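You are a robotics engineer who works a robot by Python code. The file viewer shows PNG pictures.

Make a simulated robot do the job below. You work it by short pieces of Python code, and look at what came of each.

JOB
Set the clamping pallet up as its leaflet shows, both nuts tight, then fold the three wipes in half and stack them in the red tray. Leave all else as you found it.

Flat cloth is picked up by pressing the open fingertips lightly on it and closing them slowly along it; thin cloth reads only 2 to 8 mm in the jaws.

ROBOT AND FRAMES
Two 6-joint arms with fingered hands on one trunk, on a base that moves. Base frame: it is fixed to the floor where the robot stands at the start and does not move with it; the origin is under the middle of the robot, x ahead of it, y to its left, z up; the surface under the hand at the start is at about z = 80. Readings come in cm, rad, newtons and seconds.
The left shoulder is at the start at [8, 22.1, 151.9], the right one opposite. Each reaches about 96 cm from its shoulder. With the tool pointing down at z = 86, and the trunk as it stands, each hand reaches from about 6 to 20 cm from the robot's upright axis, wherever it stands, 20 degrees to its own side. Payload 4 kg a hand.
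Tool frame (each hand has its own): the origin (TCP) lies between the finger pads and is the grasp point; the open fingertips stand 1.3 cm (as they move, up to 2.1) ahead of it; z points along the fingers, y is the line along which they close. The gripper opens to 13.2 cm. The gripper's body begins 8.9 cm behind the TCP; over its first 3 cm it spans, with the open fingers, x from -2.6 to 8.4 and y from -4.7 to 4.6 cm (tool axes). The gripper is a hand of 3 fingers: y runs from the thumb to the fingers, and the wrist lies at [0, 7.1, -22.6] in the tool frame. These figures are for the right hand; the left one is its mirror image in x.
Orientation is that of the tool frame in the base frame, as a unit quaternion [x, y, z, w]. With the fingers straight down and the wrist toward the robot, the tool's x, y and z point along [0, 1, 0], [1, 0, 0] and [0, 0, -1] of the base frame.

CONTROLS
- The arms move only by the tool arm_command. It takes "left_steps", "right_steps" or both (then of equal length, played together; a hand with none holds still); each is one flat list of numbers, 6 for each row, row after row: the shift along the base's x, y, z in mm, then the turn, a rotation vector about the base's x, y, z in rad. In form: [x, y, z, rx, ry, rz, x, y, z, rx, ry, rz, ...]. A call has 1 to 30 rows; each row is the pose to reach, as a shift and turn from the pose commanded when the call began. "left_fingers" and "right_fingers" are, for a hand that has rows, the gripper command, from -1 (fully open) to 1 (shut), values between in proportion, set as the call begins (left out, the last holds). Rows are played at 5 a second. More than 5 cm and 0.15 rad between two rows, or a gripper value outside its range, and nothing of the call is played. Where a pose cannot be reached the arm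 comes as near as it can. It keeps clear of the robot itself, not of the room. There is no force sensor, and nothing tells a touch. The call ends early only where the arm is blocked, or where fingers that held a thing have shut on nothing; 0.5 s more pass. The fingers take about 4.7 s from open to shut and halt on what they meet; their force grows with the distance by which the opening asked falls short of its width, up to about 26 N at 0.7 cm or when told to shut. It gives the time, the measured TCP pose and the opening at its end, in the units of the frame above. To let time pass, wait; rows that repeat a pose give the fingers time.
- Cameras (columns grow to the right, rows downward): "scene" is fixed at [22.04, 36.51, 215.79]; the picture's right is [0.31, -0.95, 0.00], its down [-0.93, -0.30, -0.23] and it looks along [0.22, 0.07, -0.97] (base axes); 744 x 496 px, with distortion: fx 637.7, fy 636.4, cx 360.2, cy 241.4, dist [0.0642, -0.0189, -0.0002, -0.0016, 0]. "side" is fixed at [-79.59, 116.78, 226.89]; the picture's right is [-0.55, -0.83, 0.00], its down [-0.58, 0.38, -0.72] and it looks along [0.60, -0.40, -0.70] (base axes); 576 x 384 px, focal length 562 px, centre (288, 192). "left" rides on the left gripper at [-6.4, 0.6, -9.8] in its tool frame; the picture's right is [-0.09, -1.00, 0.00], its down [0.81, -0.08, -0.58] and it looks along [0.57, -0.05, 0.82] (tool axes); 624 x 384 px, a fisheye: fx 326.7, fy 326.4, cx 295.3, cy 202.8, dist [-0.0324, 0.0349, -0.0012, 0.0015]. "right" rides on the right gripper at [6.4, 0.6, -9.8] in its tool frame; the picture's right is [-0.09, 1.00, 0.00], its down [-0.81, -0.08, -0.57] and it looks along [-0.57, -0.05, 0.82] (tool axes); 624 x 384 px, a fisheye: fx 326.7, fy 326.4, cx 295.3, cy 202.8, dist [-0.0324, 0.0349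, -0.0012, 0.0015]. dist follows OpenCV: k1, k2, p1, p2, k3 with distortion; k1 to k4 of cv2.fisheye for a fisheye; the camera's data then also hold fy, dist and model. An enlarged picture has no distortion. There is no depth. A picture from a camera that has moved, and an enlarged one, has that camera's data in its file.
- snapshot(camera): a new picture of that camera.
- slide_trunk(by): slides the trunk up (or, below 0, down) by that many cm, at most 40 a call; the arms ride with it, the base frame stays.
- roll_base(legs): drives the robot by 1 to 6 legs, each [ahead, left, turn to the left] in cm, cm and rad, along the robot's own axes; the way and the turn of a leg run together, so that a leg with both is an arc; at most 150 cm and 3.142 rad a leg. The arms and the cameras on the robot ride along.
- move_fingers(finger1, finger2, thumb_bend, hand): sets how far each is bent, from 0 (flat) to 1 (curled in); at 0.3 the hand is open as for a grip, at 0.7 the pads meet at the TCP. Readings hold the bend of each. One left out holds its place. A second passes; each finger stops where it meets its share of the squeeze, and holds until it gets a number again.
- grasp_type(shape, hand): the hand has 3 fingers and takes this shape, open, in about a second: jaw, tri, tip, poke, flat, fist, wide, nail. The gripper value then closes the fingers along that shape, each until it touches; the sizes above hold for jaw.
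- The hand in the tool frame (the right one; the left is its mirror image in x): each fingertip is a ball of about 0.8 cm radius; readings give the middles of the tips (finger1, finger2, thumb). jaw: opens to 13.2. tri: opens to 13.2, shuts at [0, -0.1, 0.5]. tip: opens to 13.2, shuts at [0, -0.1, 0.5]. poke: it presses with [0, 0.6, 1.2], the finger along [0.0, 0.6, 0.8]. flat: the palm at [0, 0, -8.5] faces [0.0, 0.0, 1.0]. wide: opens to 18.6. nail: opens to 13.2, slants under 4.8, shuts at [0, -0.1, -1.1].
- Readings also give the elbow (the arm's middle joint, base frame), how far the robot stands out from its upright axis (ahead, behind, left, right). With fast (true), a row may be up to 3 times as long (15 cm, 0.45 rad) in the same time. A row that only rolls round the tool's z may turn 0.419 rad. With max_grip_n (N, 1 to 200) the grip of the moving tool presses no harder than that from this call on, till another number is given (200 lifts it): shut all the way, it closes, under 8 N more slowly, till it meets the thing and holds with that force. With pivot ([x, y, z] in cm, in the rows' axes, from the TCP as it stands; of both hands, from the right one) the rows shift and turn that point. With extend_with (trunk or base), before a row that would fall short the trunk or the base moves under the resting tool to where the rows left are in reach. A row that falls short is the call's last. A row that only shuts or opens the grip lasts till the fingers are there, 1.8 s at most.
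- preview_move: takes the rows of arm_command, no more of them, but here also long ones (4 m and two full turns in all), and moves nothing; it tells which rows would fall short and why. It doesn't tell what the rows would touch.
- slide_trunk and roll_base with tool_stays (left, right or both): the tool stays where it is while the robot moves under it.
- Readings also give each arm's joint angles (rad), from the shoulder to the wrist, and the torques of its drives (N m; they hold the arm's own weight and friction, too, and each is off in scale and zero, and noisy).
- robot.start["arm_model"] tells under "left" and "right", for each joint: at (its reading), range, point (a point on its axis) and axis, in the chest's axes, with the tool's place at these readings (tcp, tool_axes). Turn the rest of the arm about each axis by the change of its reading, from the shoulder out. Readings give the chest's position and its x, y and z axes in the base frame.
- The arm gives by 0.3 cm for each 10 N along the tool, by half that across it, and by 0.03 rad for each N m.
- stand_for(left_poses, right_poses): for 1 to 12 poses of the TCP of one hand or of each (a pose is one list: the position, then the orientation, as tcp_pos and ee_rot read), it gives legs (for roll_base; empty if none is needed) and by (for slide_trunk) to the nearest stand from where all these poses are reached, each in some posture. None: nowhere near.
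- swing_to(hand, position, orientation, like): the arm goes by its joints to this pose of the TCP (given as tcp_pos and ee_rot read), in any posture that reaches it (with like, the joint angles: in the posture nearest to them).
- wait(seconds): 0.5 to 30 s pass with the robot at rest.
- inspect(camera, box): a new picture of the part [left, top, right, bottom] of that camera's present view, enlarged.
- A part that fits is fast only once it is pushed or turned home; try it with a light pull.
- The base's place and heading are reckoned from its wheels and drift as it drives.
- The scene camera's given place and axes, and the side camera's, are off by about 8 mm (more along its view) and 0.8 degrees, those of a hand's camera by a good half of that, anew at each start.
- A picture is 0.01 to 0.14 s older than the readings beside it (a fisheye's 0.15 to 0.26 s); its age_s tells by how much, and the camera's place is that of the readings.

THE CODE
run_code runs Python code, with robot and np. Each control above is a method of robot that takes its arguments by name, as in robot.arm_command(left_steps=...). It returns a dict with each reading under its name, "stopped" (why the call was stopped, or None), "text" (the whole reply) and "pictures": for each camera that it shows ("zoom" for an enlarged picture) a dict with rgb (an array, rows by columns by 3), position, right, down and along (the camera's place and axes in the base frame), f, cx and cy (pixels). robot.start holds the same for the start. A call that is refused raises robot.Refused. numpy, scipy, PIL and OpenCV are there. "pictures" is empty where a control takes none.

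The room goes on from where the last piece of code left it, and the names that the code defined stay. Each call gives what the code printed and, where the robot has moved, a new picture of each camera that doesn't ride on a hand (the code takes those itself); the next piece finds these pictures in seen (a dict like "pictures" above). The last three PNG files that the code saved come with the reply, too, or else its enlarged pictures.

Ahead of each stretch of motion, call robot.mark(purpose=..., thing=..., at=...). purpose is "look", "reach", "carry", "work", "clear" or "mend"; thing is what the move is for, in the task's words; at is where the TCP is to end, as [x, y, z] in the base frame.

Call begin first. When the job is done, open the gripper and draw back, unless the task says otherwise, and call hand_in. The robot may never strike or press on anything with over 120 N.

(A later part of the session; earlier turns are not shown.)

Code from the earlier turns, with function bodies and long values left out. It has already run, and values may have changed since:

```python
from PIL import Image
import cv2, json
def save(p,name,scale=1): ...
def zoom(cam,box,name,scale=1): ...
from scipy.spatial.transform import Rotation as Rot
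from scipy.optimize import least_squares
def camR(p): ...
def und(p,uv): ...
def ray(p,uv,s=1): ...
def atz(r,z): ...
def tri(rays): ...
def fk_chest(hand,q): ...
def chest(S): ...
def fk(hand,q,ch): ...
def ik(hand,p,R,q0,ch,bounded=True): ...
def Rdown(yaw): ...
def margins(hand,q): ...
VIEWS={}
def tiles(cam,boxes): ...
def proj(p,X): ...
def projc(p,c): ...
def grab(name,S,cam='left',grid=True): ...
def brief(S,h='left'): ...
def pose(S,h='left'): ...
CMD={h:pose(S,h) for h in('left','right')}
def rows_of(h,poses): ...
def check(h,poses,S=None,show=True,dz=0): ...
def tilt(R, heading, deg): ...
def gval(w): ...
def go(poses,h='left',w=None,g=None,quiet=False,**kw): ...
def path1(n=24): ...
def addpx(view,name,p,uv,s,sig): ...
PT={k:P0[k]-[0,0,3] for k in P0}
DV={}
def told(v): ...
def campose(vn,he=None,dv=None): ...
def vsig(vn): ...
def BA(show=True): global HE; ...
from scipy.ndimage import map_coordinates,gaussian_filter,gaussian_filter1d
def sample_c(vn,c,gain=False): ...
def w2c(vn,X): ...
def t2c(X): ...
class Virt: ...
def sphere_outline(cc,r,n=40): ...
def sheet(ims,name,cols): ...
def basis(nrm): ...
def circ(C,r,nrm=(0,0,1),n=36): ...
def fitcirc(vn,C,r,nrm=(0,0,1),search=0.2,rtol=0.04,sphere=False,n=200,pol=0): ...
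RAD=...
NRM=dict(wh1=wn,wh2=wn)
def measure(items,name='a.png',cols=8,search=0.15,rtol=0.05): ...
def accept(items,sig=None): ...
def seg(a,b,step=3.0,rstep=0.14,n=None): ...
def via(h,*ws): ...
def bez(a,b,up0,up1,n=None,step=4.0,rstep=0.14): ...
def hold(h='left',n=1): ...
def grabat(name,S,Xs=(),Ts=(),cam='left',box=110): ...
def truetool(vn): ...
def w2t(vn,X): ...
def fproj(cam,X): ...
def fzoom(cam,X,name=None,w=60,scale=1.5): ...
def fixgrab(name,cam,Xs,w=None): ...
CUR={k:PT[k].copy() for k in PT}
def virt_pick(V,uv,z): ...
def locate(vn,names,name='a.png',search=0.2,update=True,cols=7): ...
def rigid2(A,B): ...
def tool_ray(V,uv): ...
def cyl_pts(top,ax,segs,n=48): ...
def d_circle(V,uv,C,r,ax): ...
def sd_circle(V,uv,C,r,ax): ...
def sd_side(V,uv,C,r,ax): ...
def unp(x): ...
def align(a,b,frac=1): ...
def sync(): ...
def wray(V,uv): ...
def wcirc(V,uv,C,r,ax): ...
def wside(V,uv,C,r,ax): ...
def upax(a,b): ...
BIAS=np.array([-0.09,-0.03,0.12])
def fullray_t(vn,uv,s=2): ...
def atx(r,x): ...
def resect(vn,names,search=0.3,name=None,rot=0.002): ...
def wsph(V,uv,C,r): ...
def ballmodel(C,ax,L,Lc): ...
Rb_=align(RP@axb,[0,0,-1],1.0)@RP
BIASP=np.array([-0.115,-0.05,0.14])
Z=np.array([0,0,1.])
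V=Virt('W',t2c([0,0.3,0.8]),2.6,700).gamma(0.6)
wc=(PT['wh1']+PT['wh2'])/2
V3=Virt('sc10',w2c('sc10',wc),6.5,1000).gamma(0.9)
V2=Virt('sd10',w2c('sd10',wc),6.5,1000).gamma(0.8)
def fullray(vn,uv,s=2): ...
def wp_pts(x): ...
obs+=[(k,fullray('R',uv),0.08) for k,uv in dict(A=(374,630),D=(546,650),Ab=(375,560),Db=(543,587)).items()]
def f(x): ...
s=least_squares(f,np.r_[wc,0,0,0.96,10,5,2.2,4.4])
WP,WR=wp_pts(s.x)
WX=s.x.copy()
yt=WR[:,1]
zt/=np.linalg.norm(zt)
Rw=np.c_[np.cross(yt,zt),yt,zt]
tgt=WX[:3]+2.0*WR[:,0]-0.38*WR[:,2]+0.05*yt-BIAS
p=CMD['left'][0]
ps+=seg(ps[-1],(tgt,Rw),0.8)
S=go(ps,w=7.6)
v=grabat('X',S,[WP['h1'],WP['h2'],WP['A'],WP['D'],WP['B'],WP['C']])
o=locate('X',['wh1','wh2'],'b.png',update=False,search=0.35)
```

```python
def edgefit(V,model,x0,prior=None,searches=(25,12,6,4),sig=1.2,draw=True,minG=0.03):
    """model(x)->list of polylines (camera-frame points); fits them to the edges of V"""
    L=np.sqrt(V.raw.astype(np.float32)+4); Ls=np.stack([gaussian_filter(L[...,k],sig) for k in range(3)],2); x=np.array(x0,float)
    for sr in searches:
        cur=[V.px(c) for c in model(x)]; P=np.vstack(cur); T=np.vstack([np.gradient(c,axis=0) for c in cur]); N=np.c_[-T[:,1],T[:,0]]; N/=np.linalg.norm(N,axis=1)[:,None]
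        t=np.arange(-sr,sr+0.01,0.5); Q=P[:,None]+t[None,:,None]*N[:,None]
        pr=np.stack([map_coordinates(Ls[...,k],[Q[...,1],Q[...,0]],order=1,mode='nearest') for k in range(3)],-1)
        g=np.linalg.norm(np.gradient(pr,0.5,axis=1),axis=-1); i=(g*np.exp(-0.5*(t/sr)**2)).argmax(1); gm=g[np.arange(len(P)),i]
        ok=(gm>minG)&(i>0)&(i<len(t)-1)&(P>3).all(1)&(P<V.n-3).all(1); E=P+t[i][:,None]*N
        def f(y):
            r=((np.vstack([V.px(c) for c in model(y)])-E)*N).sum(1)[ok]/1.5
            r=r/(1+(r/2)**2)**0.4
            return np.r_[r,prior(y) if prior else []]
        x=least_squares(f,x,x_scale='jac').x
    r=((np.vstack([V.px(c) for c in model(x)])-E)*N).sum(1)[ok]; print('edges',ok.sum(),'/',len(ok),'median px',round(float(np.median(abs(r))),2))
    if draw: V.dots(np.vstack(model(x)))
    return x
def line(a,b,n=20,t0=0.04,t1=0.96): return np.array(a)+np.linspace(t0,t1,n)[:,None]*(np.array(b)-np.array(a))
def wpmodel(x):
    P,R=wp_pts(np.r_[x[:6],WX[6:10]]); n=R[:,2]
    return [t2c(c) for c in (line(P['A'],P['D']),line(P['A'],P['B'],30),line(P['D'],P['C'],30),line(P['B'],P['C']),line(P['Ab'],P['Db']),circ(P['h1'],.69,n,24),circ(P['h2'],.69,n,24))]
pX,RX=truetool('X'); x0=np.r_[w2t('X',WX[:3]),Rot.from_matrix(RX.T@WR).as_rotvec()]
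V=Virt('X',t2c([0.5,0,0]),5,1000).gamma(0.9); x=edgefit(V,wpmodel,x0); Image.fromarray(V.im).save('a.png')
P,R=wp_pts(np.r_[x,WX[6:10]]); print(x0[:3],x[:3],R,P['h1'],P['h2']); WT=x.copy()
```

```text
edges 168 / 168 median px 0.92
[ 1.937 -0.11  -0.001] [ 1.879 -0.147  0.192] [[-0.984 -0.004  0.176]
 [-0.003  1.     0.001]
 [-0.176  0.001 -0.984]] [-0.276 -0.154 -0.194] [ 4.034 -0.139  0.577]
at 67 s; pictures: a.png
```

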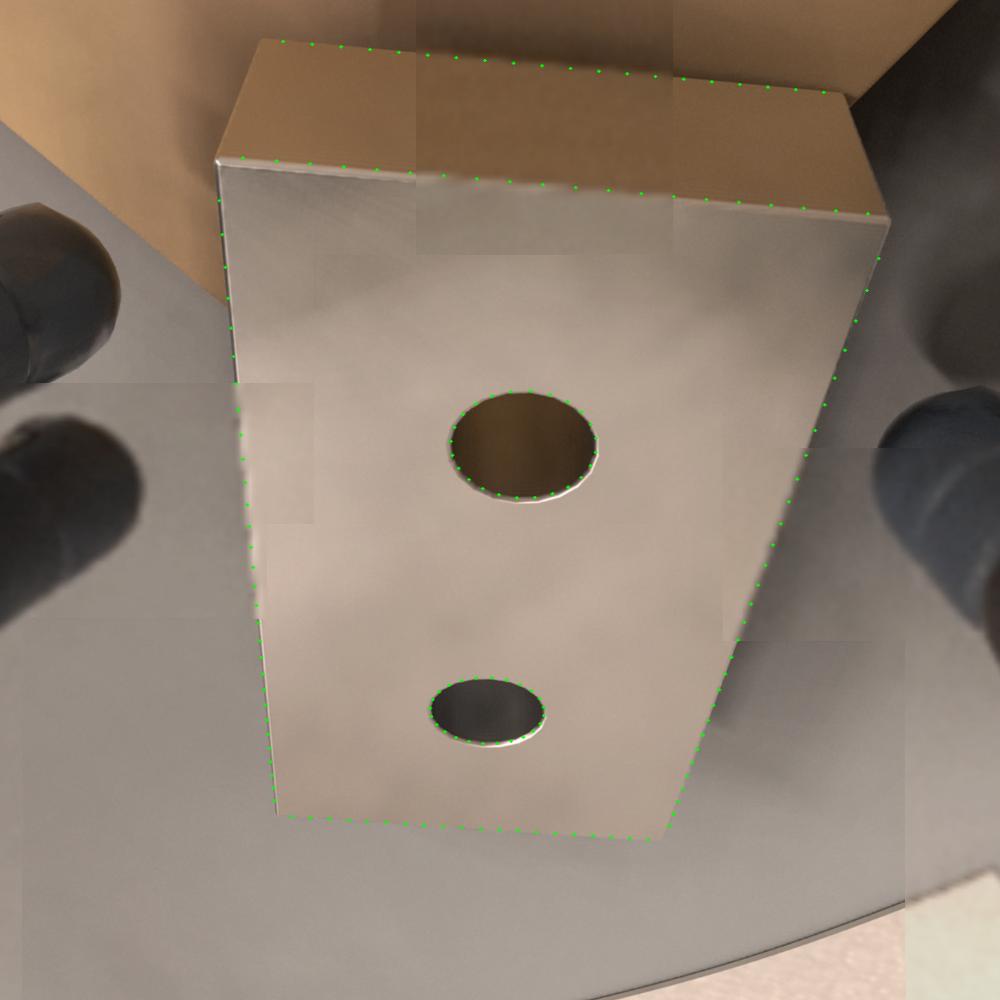

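```python
p=CMD['left'][0]+Rw@np.array([-0.12,-0.1,0.25])
S=go([(p,Rw)]*6,g=1,max_grip_n=30)
print(S['left_bend'])
robot.mark(purpose='carry',thing='workpiece',at=list((CUR['dL'])+[0,0,1.8]))
S=go(via('left',(p+[0,0,1.0],Rw,0.35),(p+[0,0,3.0],Rw,1.0)))
Ts=[[-2.5,2,-0.3],[-2.5,-2,-0.3],[-3,0,1],[0,0,0],[1,2.2,0],[1,-2.2,0],[4,0,0.5],[6,2,1],[6,-2,1]]
v=grabat('Y',S,[],Ts)
x0=WT.copy(); x0[:3]-=[-0.12,-0.1,0.25]
V=Virt('Y',t2c([0.5,0,0]),5,1000).gamma(0.9); x=edgefit(V,wpmodel,x0); Image.fromarray(V.im).save('a.png')
P,R=wp_pts(np.r_[x,WX[6:10]]); print(x0[:3],x[:3],R,P['h1'],P['h2']); WT2=x.copy()
```

```text
t 68.7 stop None pos [38.13 63.46 83.38] dp [-0.07  -0.046  0.087] dR [-0.005  0.003  0.002] w 4.85 chestz 151.86
   q [0.295, 0.206, 0.0, 1.22, 0.337, -1.155, 2.218] tq [1.47, 18.78, -1.33, 8.24, -0.1, 0.03, -0.03] tips [[-1.24, 3.15, 0.49], [1.24, 3.17, 0.42], [-0.04, -3.22, 0.32]]
[0.55, 0.55, 0.55]
t 70.3 stop None pos [38.1  63.45 86.34] dp [-0.1   -0.056  0.047] dR [-0.004  0.001  0.001] w 4.85 chestz 151.86
   q [0.295, 0.185, 0.0, 1.335, 0.323, -1.243, 2.251] tq [1.12, 20.95, -1.39, 8.73, 0.08, -0.01, 0.03] tips [[-1.24, 3.15, 0.49], [1.24, 3.17, 0.42], [-0.04, -3.22, 0.32]]
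grab Y 0.6 s
edges 168 / 168 median px 0.97
[ 1.999 -0.047 -0.058] [ 2.056  0.023 -0.268] [[-0.979 -0.003  0.204]
 [ 0.001  1.     0.023]
 [-0.204  0.022 -0.979]] [-0.088  0.026 -0.714] [4.199 0.02  0.178]
at 70 s; pictures: scene, side, a.png
```

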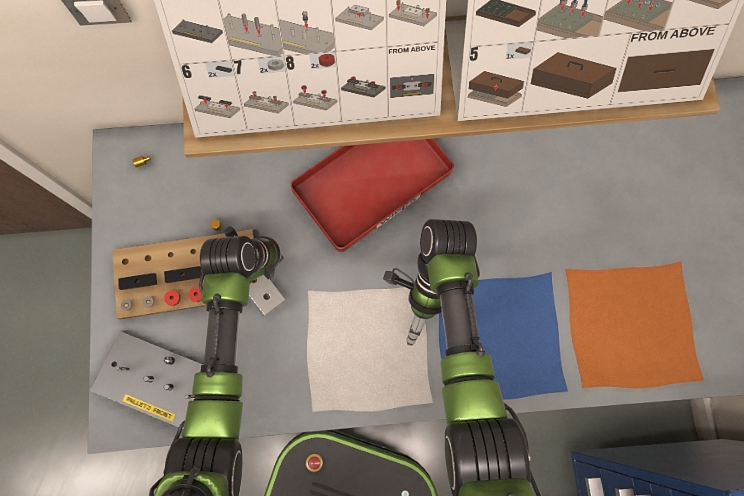

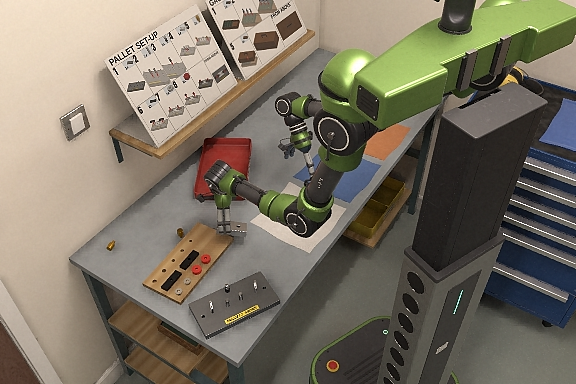

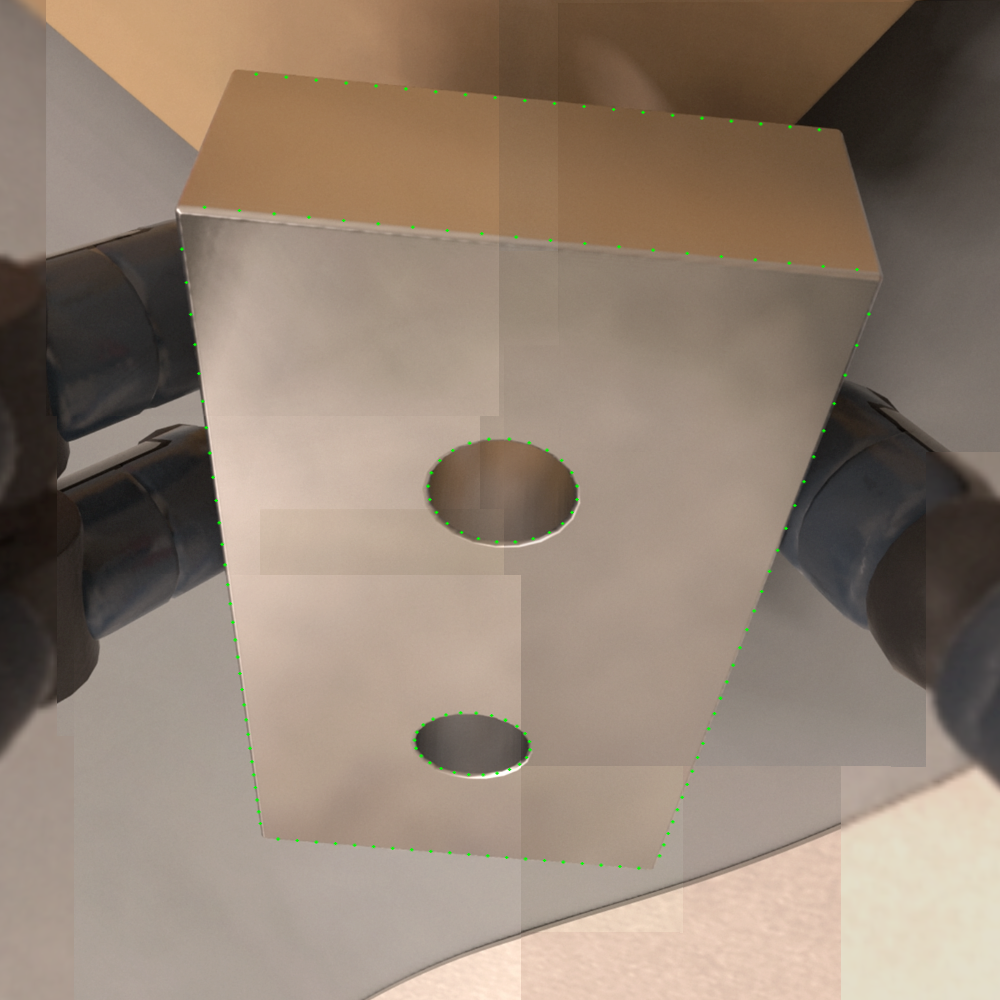

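```python
x=edgefit(V,wpmodel,x,searches=(12,10,8,6,4,4),draw=False); P,R=wp_pts(np.r_[x,WX[6:10]]); print(x[:3],R,P['h1'],P['h2']); WT2=x.copy()
fixgrab('sc11','scene',[CUR['dL'],CUR['hR'],CUR['hL']]); fixgrab('sd11','side',[CUR['dL'],CUR['hR'],CUR['hL']])
CUR['dtL']=CUR['dL']+[0,0,2.85]; CUR['dtR']=CUR['dR']+[0,0,2.85]; CUR['ballP']=CUR['hB']+[0,0,2.32]; RAD.update(dtL=.453,dtR=.453,ballP=.793,sL=.31,sR=.31)
def trifit(vns,k,search=0.25):
    rays=[];ims=[]
    for vn in vns:
        C,r,im=fitcirc(vn,CUR[k],RAD[k],NRM.get(k,(0,0,1)),search=search,rtol=0.03,sphere=k.startswith('ball')); p,_=campose(vn); rays.append((p,(C-p)/np.linalg.norm(C-p)))
        cv2.putText(im,f'{vn} {k} {r:.3f}',(2,14),cv2.FONT_HERSHEY_SIMPLEX,0.5,(0,255,255),1,cv2.LINE_AA); ims.append(im)
    X,e=tri(rays); return X,np.array(e),ims
IM=[]
for k,vs in(('dtL',['sc11','sd11','W']),('dtR',['sc11','sd11','O']),('ballP',['sc11','sd11','W']),('sL',['sc11','sd11']),('sR',['sc11','sd11']),('hL',['sc11','sd11']),('hR',['sc11','sd11'])):
    X,e,ims=trifit(vs[:2],k); IM+=ims; print(k,X,e,X-CUR[k])
    if k in('dtL','dtR','ballP'): CUR[k]=X
sheet(IM,'a.png',7)
```

```text
edges 168 / 168 median px 0.88
[ 2.053  0.022 -0.271] [[-0.979 -0.003  0.204]
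 [ 0.001  1.     0.022]
 [-0.204  0.022 -0.979]] [-0.09   0.024 -0.718] [4.196 0.019 0.175]
dtL [13.014 77.102 84.885] [0.003 0.003] [-0.02   0.034 -0.013]
dtR [12.721 72.665 84.89 ] [0.001 0.001] [-0.035 -0.016 -0.006]
ballP [17.657 74.57  84.353] [0.002 0.002] [-0.001 -0.003 -0.008]
sL [13.368 82.263 87.67 ] [0.004 0.004] [0.045 0.029 0.028]
sR [12.383 67.544 87.51 ] [0.021 0.021] [-0.015  0.057 -0.133]
hL [13.555 85.246 82.039] [0.003 0.003] [-0.     0.004 -0.005]
hR [12.168 64.446 82.056] [0.098 0.098] [-0.049 -0.072  0.011]
at 70 s; pictures: a.png
```

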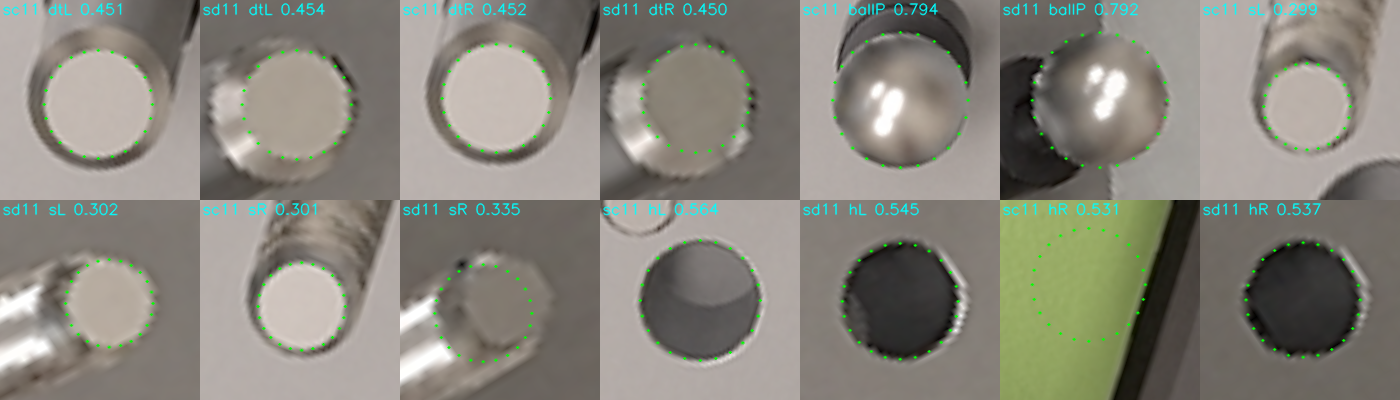

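```python
CUR['sL']=np.array([13.368,82.263,87.67]); RAD['sL']=RAD['sR']=.30; CUR['sR'][2]=87.67
o=locate('sc11',['sR'],None)
ex=CUR['hL']-CUR['hR']; ex[2]=0; ex/=np.linalg.norm(ex); ey=np.cross(Z,ex); RPAL=np.c_[ex,ey,Z]; PC=(CUR['dtL']+CUR['dtR'])/2; PC[2]=ZP=82.05
for k in('hL','sL','dtL','dtR','sR','hR','ballP'): print(k,(CUR[k]-PC)@RPAL)
def tool_for_piece(xt,c,Rp):
    Rt=Rot.from_rotvec(xt[3:6]).as_matrix(); R=Rp@Rt.T; return c-R@xt[:3],R
H=WX[8]
tp,Rq=tool_for_piece(WT2,PC+[0,0,2.85+0.6+H],RPAL); tp=tp-BIASP+[0,0,0.05]
ps=bez(CMD['left'],(tp,Rq),[-1,2,3.0],[5.5,0,3.0],step=2.6)
Rt=Rot.from_rotvec(WT2[3:6]).as_matrix()
for p,R in ps:
    c=p+R@WT2[:3]; Rp=R@Rt; cs=[c+Rp@np.array([a*5,b*2.7,-H]) for a in(1,-1) for b in(1,-1)]
    print(c,'low %.2f'%min(a[2] for a in cs),'stud',np.round([(CUR[k]-c)@Rp[:,:2] for k in('sR','sL')],1).ravel())
print(robot.preview_move(left_steps=rows_of('left',ps))['text'])
```

```text
sc11 sR [12.409 67.521 87.67 ] r 0.301 moved [0.01  0.034 0.   ]
hL [10.381 -0.019 -0.005]
sL [ 7.396 -0.024  5.62 ]
dtL [ 2.224 -0.003  2.835]
dtR [-2.224  0.003  2.84 ]
sR [-7.377 -0.017  5.62 ]
hR [-10.386  -0.019  -0.005]
ballP [-0.004 -4.8    2.303]
[37.056 61.953 86.893] low 83.31 stud [-8.3 23.6  4.4 29.9]
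[36.707 62.33  87.26 ] low 83.73 stud [-7.9 23.3  5.  29.3]
[36.107 62.864 87.64 ] low 84.17 stud [-7.5 22.6  5.5 28.4]
[35.218 63.565 88.015] low 84.62 stud [-7.1 21.7  6.1 27.2]
[34.028 64.43  88.366] low 85.05 stud [-6.8 20.5  6.7 25.6]
[32.547 65.441 88.677] low 85.45 stud [-6.4 18.9  7.2 23.7]
[30.808 66.569 88.934] low 85.80 stud [-6.2 17.1  7.7 21.5]
[28.864 67.773 89.125] low 86.09 stud [-6.1 15.1  8.  19. ]
[26.782 69.003 89.242] low 86.31 stud [-6.1 13.   8.2 16.5]
[24.64 70.21 89.28] low 86.45 stud [-6.1 10.8  8.2 13.9]
[22.519 71.342 89.238] low 86.52 stud [-6.3  8.7  8.1 11.3]
[20.496 72.355 89.121] low 86.51 stud [-6.6  6.8  8.   8.9]
[18.637 73.214 88.934] low 86.43 stud [-6.8  5.   7.8  6.7]
[16.995 73.896 88.69 ] low 86.29 stud [-7.1  3.5  7.6  4.8]
[15.605 74.394 88.402] low 86.10 stud [-7.2  2.3  7.5  3.2]
[14.479 74.716 88.09 ] low 85.88 stud [-7.4  1.3  7.4  1.9]
[13.612 74.884 87.774] low 85.64 stud [-7.4  0.6  7.3  0.9]
[12.982 74.933 87.474] low 85.41 stud [-7.4  0.1  7.3  0.1]
every row is in reach
left fingertips at the last pose, as now bent (base frame): [[9.9, 78.1, 86.2], [9.7, 75.8, 86.7], [16.2, 76.6, 86.5]]
at 70 s; pictures: scene, side
```

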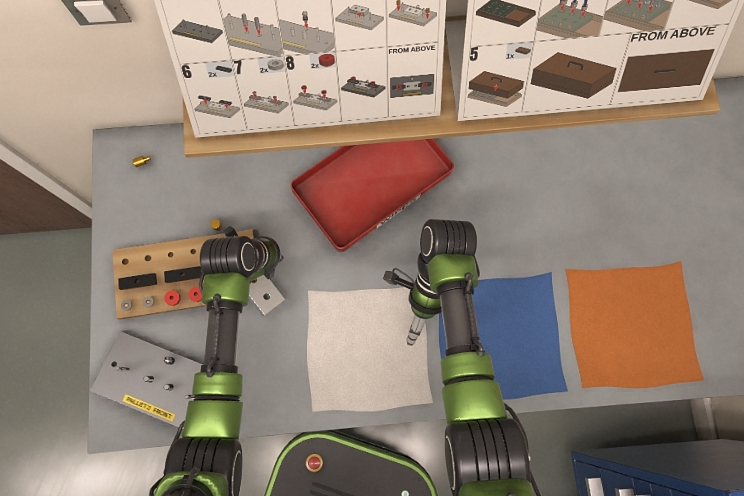

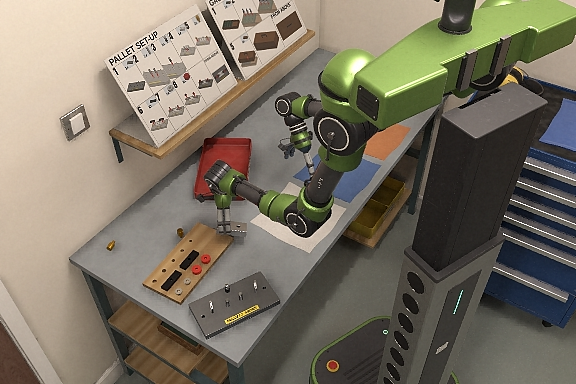

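```python
tp=tp+[0,0,0.25]
ps=bez(CMD['left'],(tp,Rq),[-1,2,3.5],[4.5,0.3,4.2],step=2.8)
S=go(ps)
v=grabat('Z1',S,[CUR['sL'],CUR['hL'],CUR['ballP'],CUR['sR'],CUR['n1'],CUR['n2'],CUR['w2']],Ts); save(v['full'],'b.png',2)
V=Virt('Z1',t2c([0.5,0,0]),5,1000).gamma(0.9); x=edgefit(V,wpmodel,WT2); Image.fromarray(V.im).save('a.png')
P,R=wp_pts(np.r_[x,WX[6:10]]); print(x[:3],R,P['h1'],P['h2']); WT3=x.copy()
fixgrab('sd12','side',[CUR['dL']]); V2=Virt('sd12',w2c('sd12',PC+[0,0,3]),7,1000).gamma(0.7); Image.fromarray(V2.im).save('c.png')
```

```text
t 74.2 stop None pos [12.98 76.88 87.14] dp [-0.137 -0.003  0.1  ] dR [ 0.001  0.002 -0.005] w 4.85 chestz 151.87
   q [1.204, -0.12, 0.0, 1.667, 0.702, -1.52, 1.913] tq [1.25, 11.88, -1.31, 8.2, 0.39, -0.17, 0.07] tips [[-1.24, 3.15, 0.49], [1.2, 3.35, 0.53], [-0.04, -3.22, 0.32]]
grab Z1 0.7 s
edges 152 / 168 median px 0.45
[ 2.105  0.029 -0.224] [[-0.979 -0.004  0.205]
 [ 0.     1.     0.022]
 [-0.205  0.021 -0.978]] [-0.037  0.03  -0.674] [4.248 0.029 0.226]
at 74 s; pictures: scene, side, b.png, a.png, c.png
```

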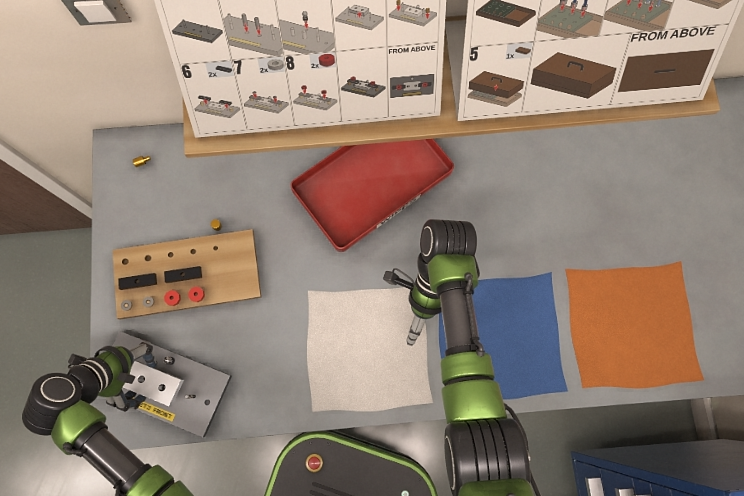

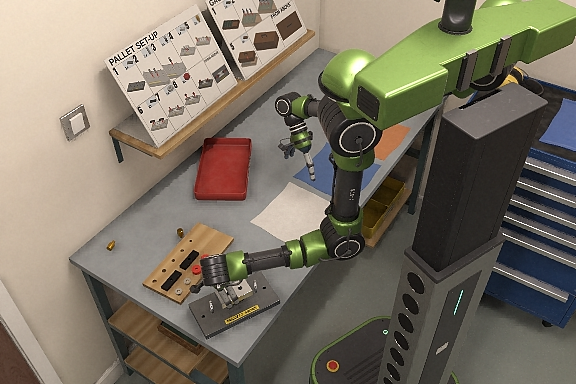

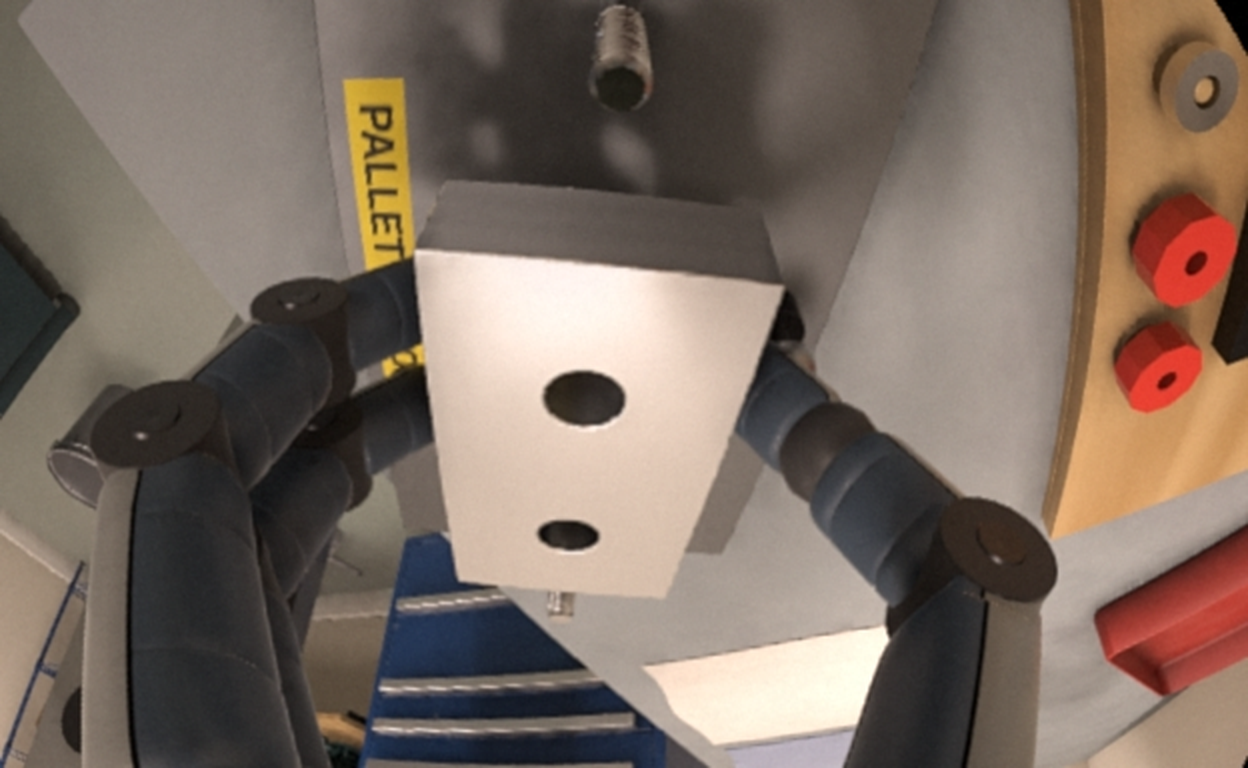

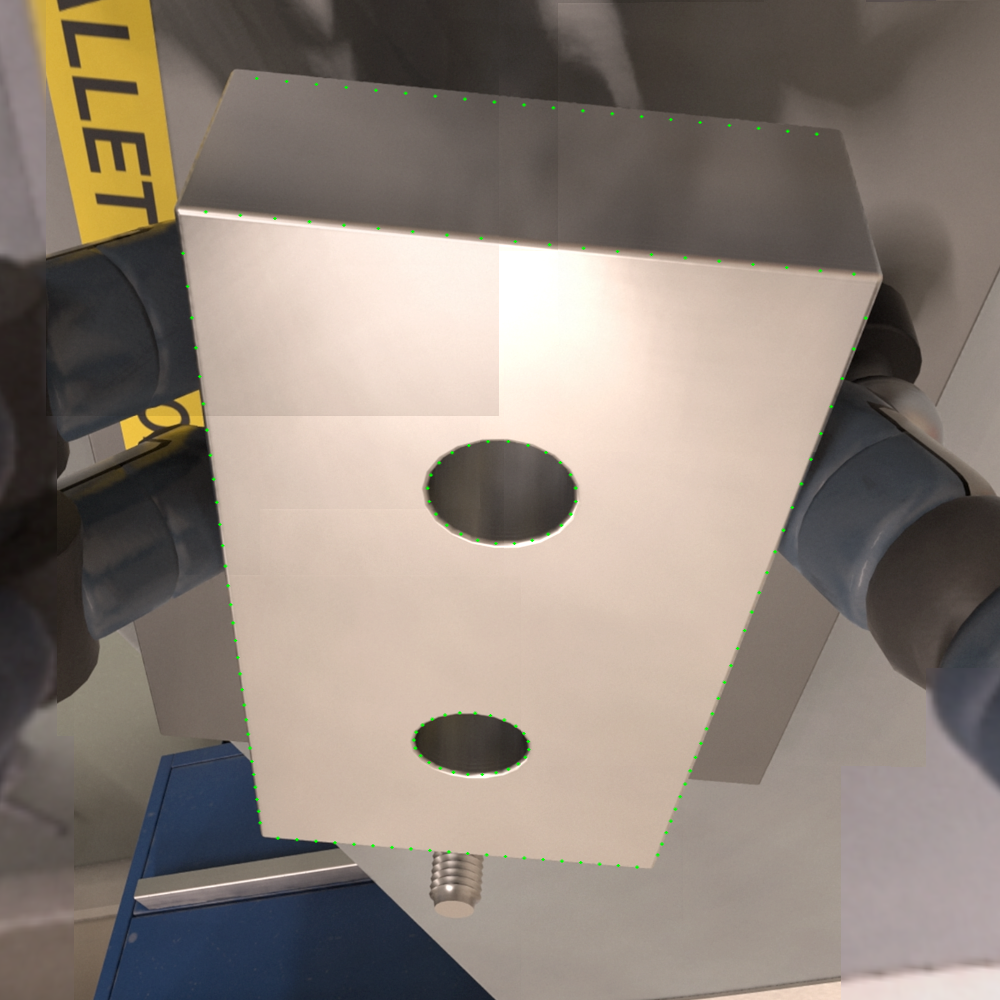

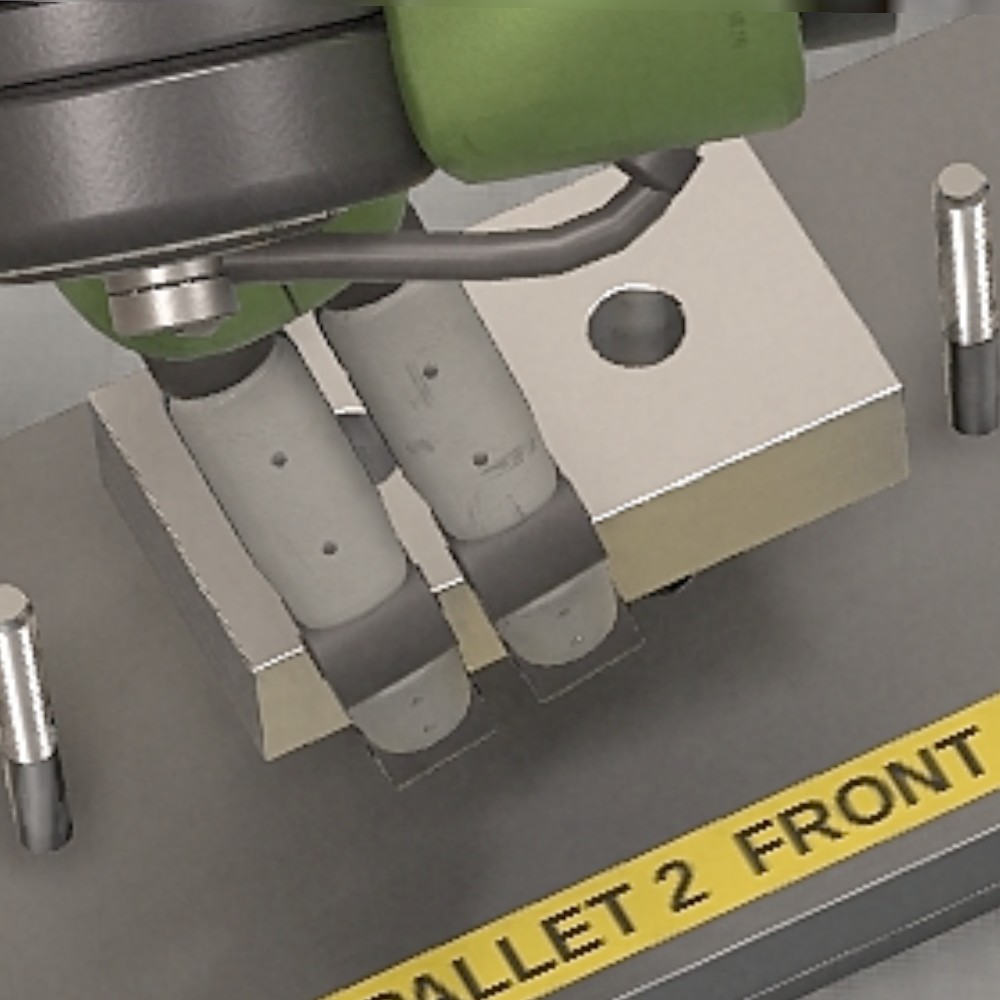

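```python
resect('Z1',['sL','sR','n1','n2','w2'],name='a.png',search=0.25)
p,R=truetool('Z1'); c=p+R@WT3[:3]; Rp=R@Rot.from_rotvec(WT3[3:6]).as_matrix()
print('hand cam: centre',(c-PC)@RPAL,'rot',Rot.from_matrix(RPAL.T@Rp).as_rotvec())
fixgrab('sc12','scene',[PC+[0,0,5]]); V3=Virt('sc12',w2c('sc12',c),7,1000).gamma(0.9)
CUR['wh1']=c+2.2*Rp[:,0]; CUR['wh2']=c-2.2*Rp[:,0]; NRM['wh1']=NRM['wh2']=Z
obs=[(k,wray(V2,uv),0.04) for k,uv in dict(A=(252,672),D=(88,396),B=(903,387),C=(743,138),Ab=(265,762),Bb=(909,478),h2=(636,325)).items()]
for k,kk in(('wh1','h1'),('wh2','h2')):
    C,r,im=fitcirc('sc12',CUR[k],0.69,search=0.25); o,_=campose('sc12'); obs.append((kk,(o,(C-o)/np.linalg.norm(C-o)),0.02)); print(k,r,(C-PC)@RPAL); V3.dots(w2c('sc12',circ(C,r)))
def f(x):
    P,_=wp_pts(np.r_[x,WX[6:10]]); return np.concatenate([np.cross(P[k]-o,d)/s for k,(o,d),s in obs]+[(x[3:5]-Rot.from_matrix(Rp).as_rotvec()[:2])/0.01])
s=least_squares(f,np.r_[c,Rot.from_matrix(Rp).as_rotvec()]); print('fixed cams',s.cost,(s.x[:3]-PC)@RPAL,Rot.from_matrix(RPAL.T@Rot.from_rotvec(s.x[3:]).as_matrix()).as_rotvec())
Image.fromarray(V3.im).save('b.png'); cW=(c,Rp,s.x.copy())
```

```text
Z1 dv [ 0.142 -0.013  0.127] [ 0.822 -1.525  0.706] res [0.006 0.006 0.005 0.009 0.004] [np.float64(0.293), np.float64(0.292), np.float64(0.422), np.float64(0.418), np.float64(1.082)]
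hand cam: centre [-0.105 -0.01   5.864] rot [ 0.004 -0.001 -0.005]
wh1 0.7081745780571916 [2.103 0.12  5.867]
wh2 0.7060369879104242 [-2.284  0.132  5.861]
fixed cams 29.398184352367597 [-0.055  0.153  5.692] [ 0.024 -0.007 -0.01 ]
at 74 s; pictures: a.png, b.png
```

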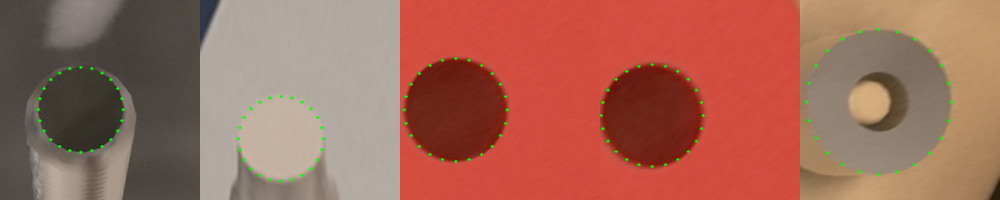

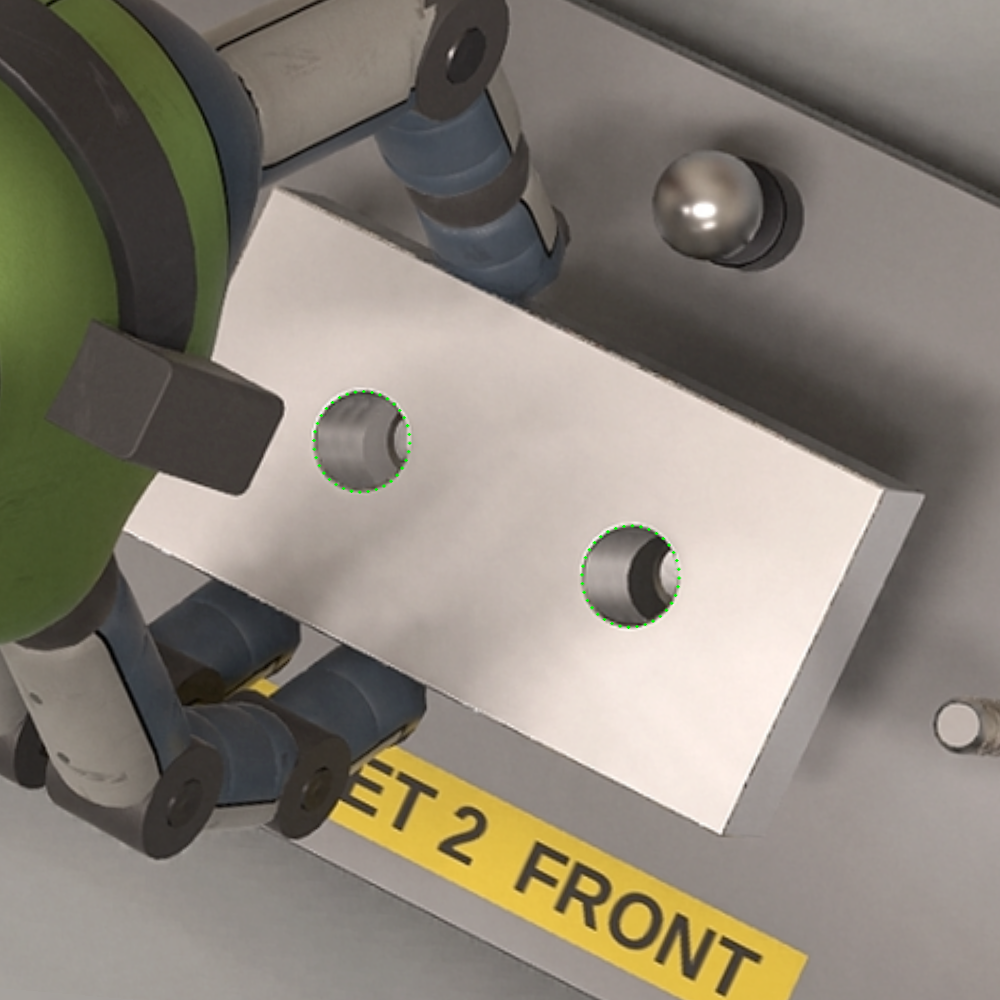

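```python
locate('sc12',['sR','ballP','hR'],'a.png',update=False); locate('sd12',['sL','sR','hR','hL'],'b.png',update=False)
V=Virt('Z1',t2c([-1.5,0,0]),6,1000).gamma(0.9); V.dots(w2c('Z1',circ(CUR['sL'],.3)),(255,0,0)); V.dots(w2c('Z1',circ(CUR['sR'],.3)),(255,0,0)); V.dots(w2c('Z1',line(CUR['sL'],CUR['sR'],60)),(255,0,0)); Image.fromarray(V.im).save('c.png')
print(w2t('Z1',CUR['sL']),w2t('Z1',CUR['sR']))
```

```text
sc12 sR [12.414 67.522 87.67 ] r 0.304 moved [0.006 0.001 0.   ]
sc12 ballP [17.655 74.574 84.353] r 0.797 moved [-0.001  0.005  0.   ]
sc12 hR [12.212 64.514 82.045] r 0.571 moved [-0.004 -0.005  0.   ]
sd12 sL [13.366 82.259 87.67 ] r 0.302 moved [-0.002 -0.004  0.   ]
sd12 sR [12.419 67.505 87.67 ] r 0.307 moved [ 0.01  -0.016  0.   ]
sd12 hR [12.242 64.514 82.045] r 0.535 moved [ 0.025 -0.004  0.   ]
sd12 hL [13.562 85.246 82.045] r 0.540 moved [0.007 0.005 0.   ]
[-5.289  0.05  -1.515] [ 9.174 -0.024  1.497]
at 74 s; pictures: a.png, b.png, c.png
```

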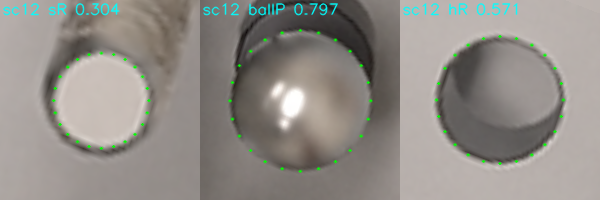

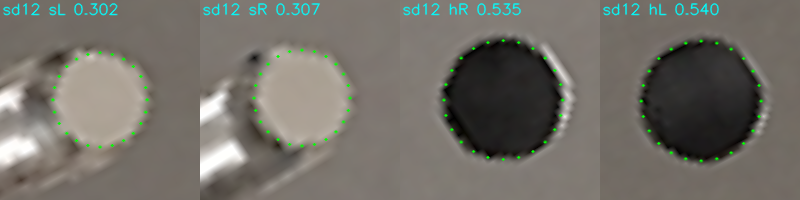

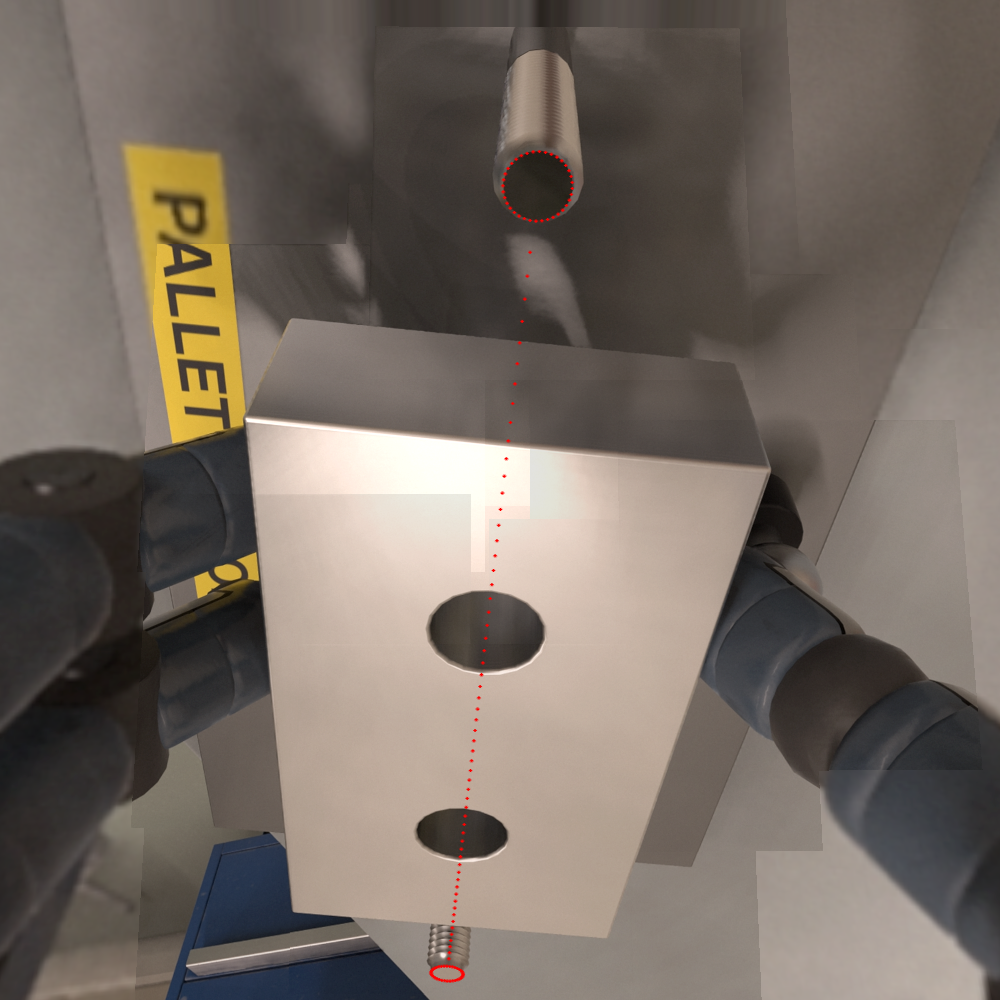

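```python
p,R=told(VIEWS['Z1']); c0=p+R@WT3[:3]; print('told cam',(c0-PC)@RPAL); p,R=pose(S); print('told tcp',(p+R@WT3[:3]-PC)@RPAL)
v=grabat('Z2',S,[CUR['sL'],CUR['sR'],CUR['n1'],CUR['n2'],CUR['w2']]); print(v['full']['age_s'],v['full']['position'],VIEWS['Z1']['full']['position'])
resect('Z2',['sL','sR','n1','n2','w2'],search=0.25)
Image.new('RGB',(8,8)).save('a.png')
```

```text
told cam [-0.101  0.133  5.739]
told tcp [-0.016  0.042  5.739]
grab Z2 0.7 s
0.184 [13.12 85.08 95.45] [13.12 85.08 95.45]
Z2 dv [ 0.14  -0.011  0.125] [ 0.96  -1.653  0.607] res [0.007 0.007 0.005 0.01  0.005] [np.float64(0.293), np.float64(0.295), np.float64(0.422), np.float64(0.418), np.float64(1.082)]
at 74 s; pictures: a.png
```

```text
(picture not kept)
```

```python
DV['Z1']=np.zeros(6)
p=CMD['left'][0]; p1=p+RPAL@np.array([0.085,-0.125,-0.4])
S=go(via('left',(p1,Rq,0.25),(p1-[0,0,1.0],Rq,0.25),(p1-[0,0,2.8],Rq,0.45),(p1-[0,0,3.15],Rq,0.18)))
v=grabat('Z3',S,[],Ts); V=Virt('Z3',t2c([0.5,0,0]),5,1000).gamma(0.9); x=edgefit(V,wpmodel,WT3); Image.fromarray(V.im).save('a.png')
p,R=told(v); c=p+R@x[:3]; print(x-WT3,(c-PC)@RPAL,Rot.from_matrix(RPAL.T@R@Rot.from_rotvec(x[3:6]).as_matrix()).as_rotvec())
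fixgrab('sd13','side',[CUR['dL']]); V2=Virt('sd13',w2c('sd13',PC+[0,0,2]),7,1000).gamma(0.7); Image.fromarray(V2.im).save('c.png')
```

```text
t 76.8 stop None pos [13.13 76.99 83.65] dp [-0.117  0.03   0.16 ] dR [ 0.001  0.004 -0.005] w 4.85 chestz 151.87
   q [1.201, -0.099, 0.0, 1.541, 0.705, -1.438, 1.848] tq [0.97, 11.21, -1.33, 8.25, 0.32, -0.06, 0.05] tips [[-1.24, 3.15, 0.49], [1.2, 3.1, 0.51], [-0.04, -3.22, 0.32]]
grab Z3 0.7 s
edges 153 / 168 median px 0.43
[0.016 0.    0.014 0.002 0.002 0.004] [-0.003 -0.021  2.24 ] [ 0.004  0.001 -0.005]
at 77 s; pictures: scene, side, a.png, c.png
```

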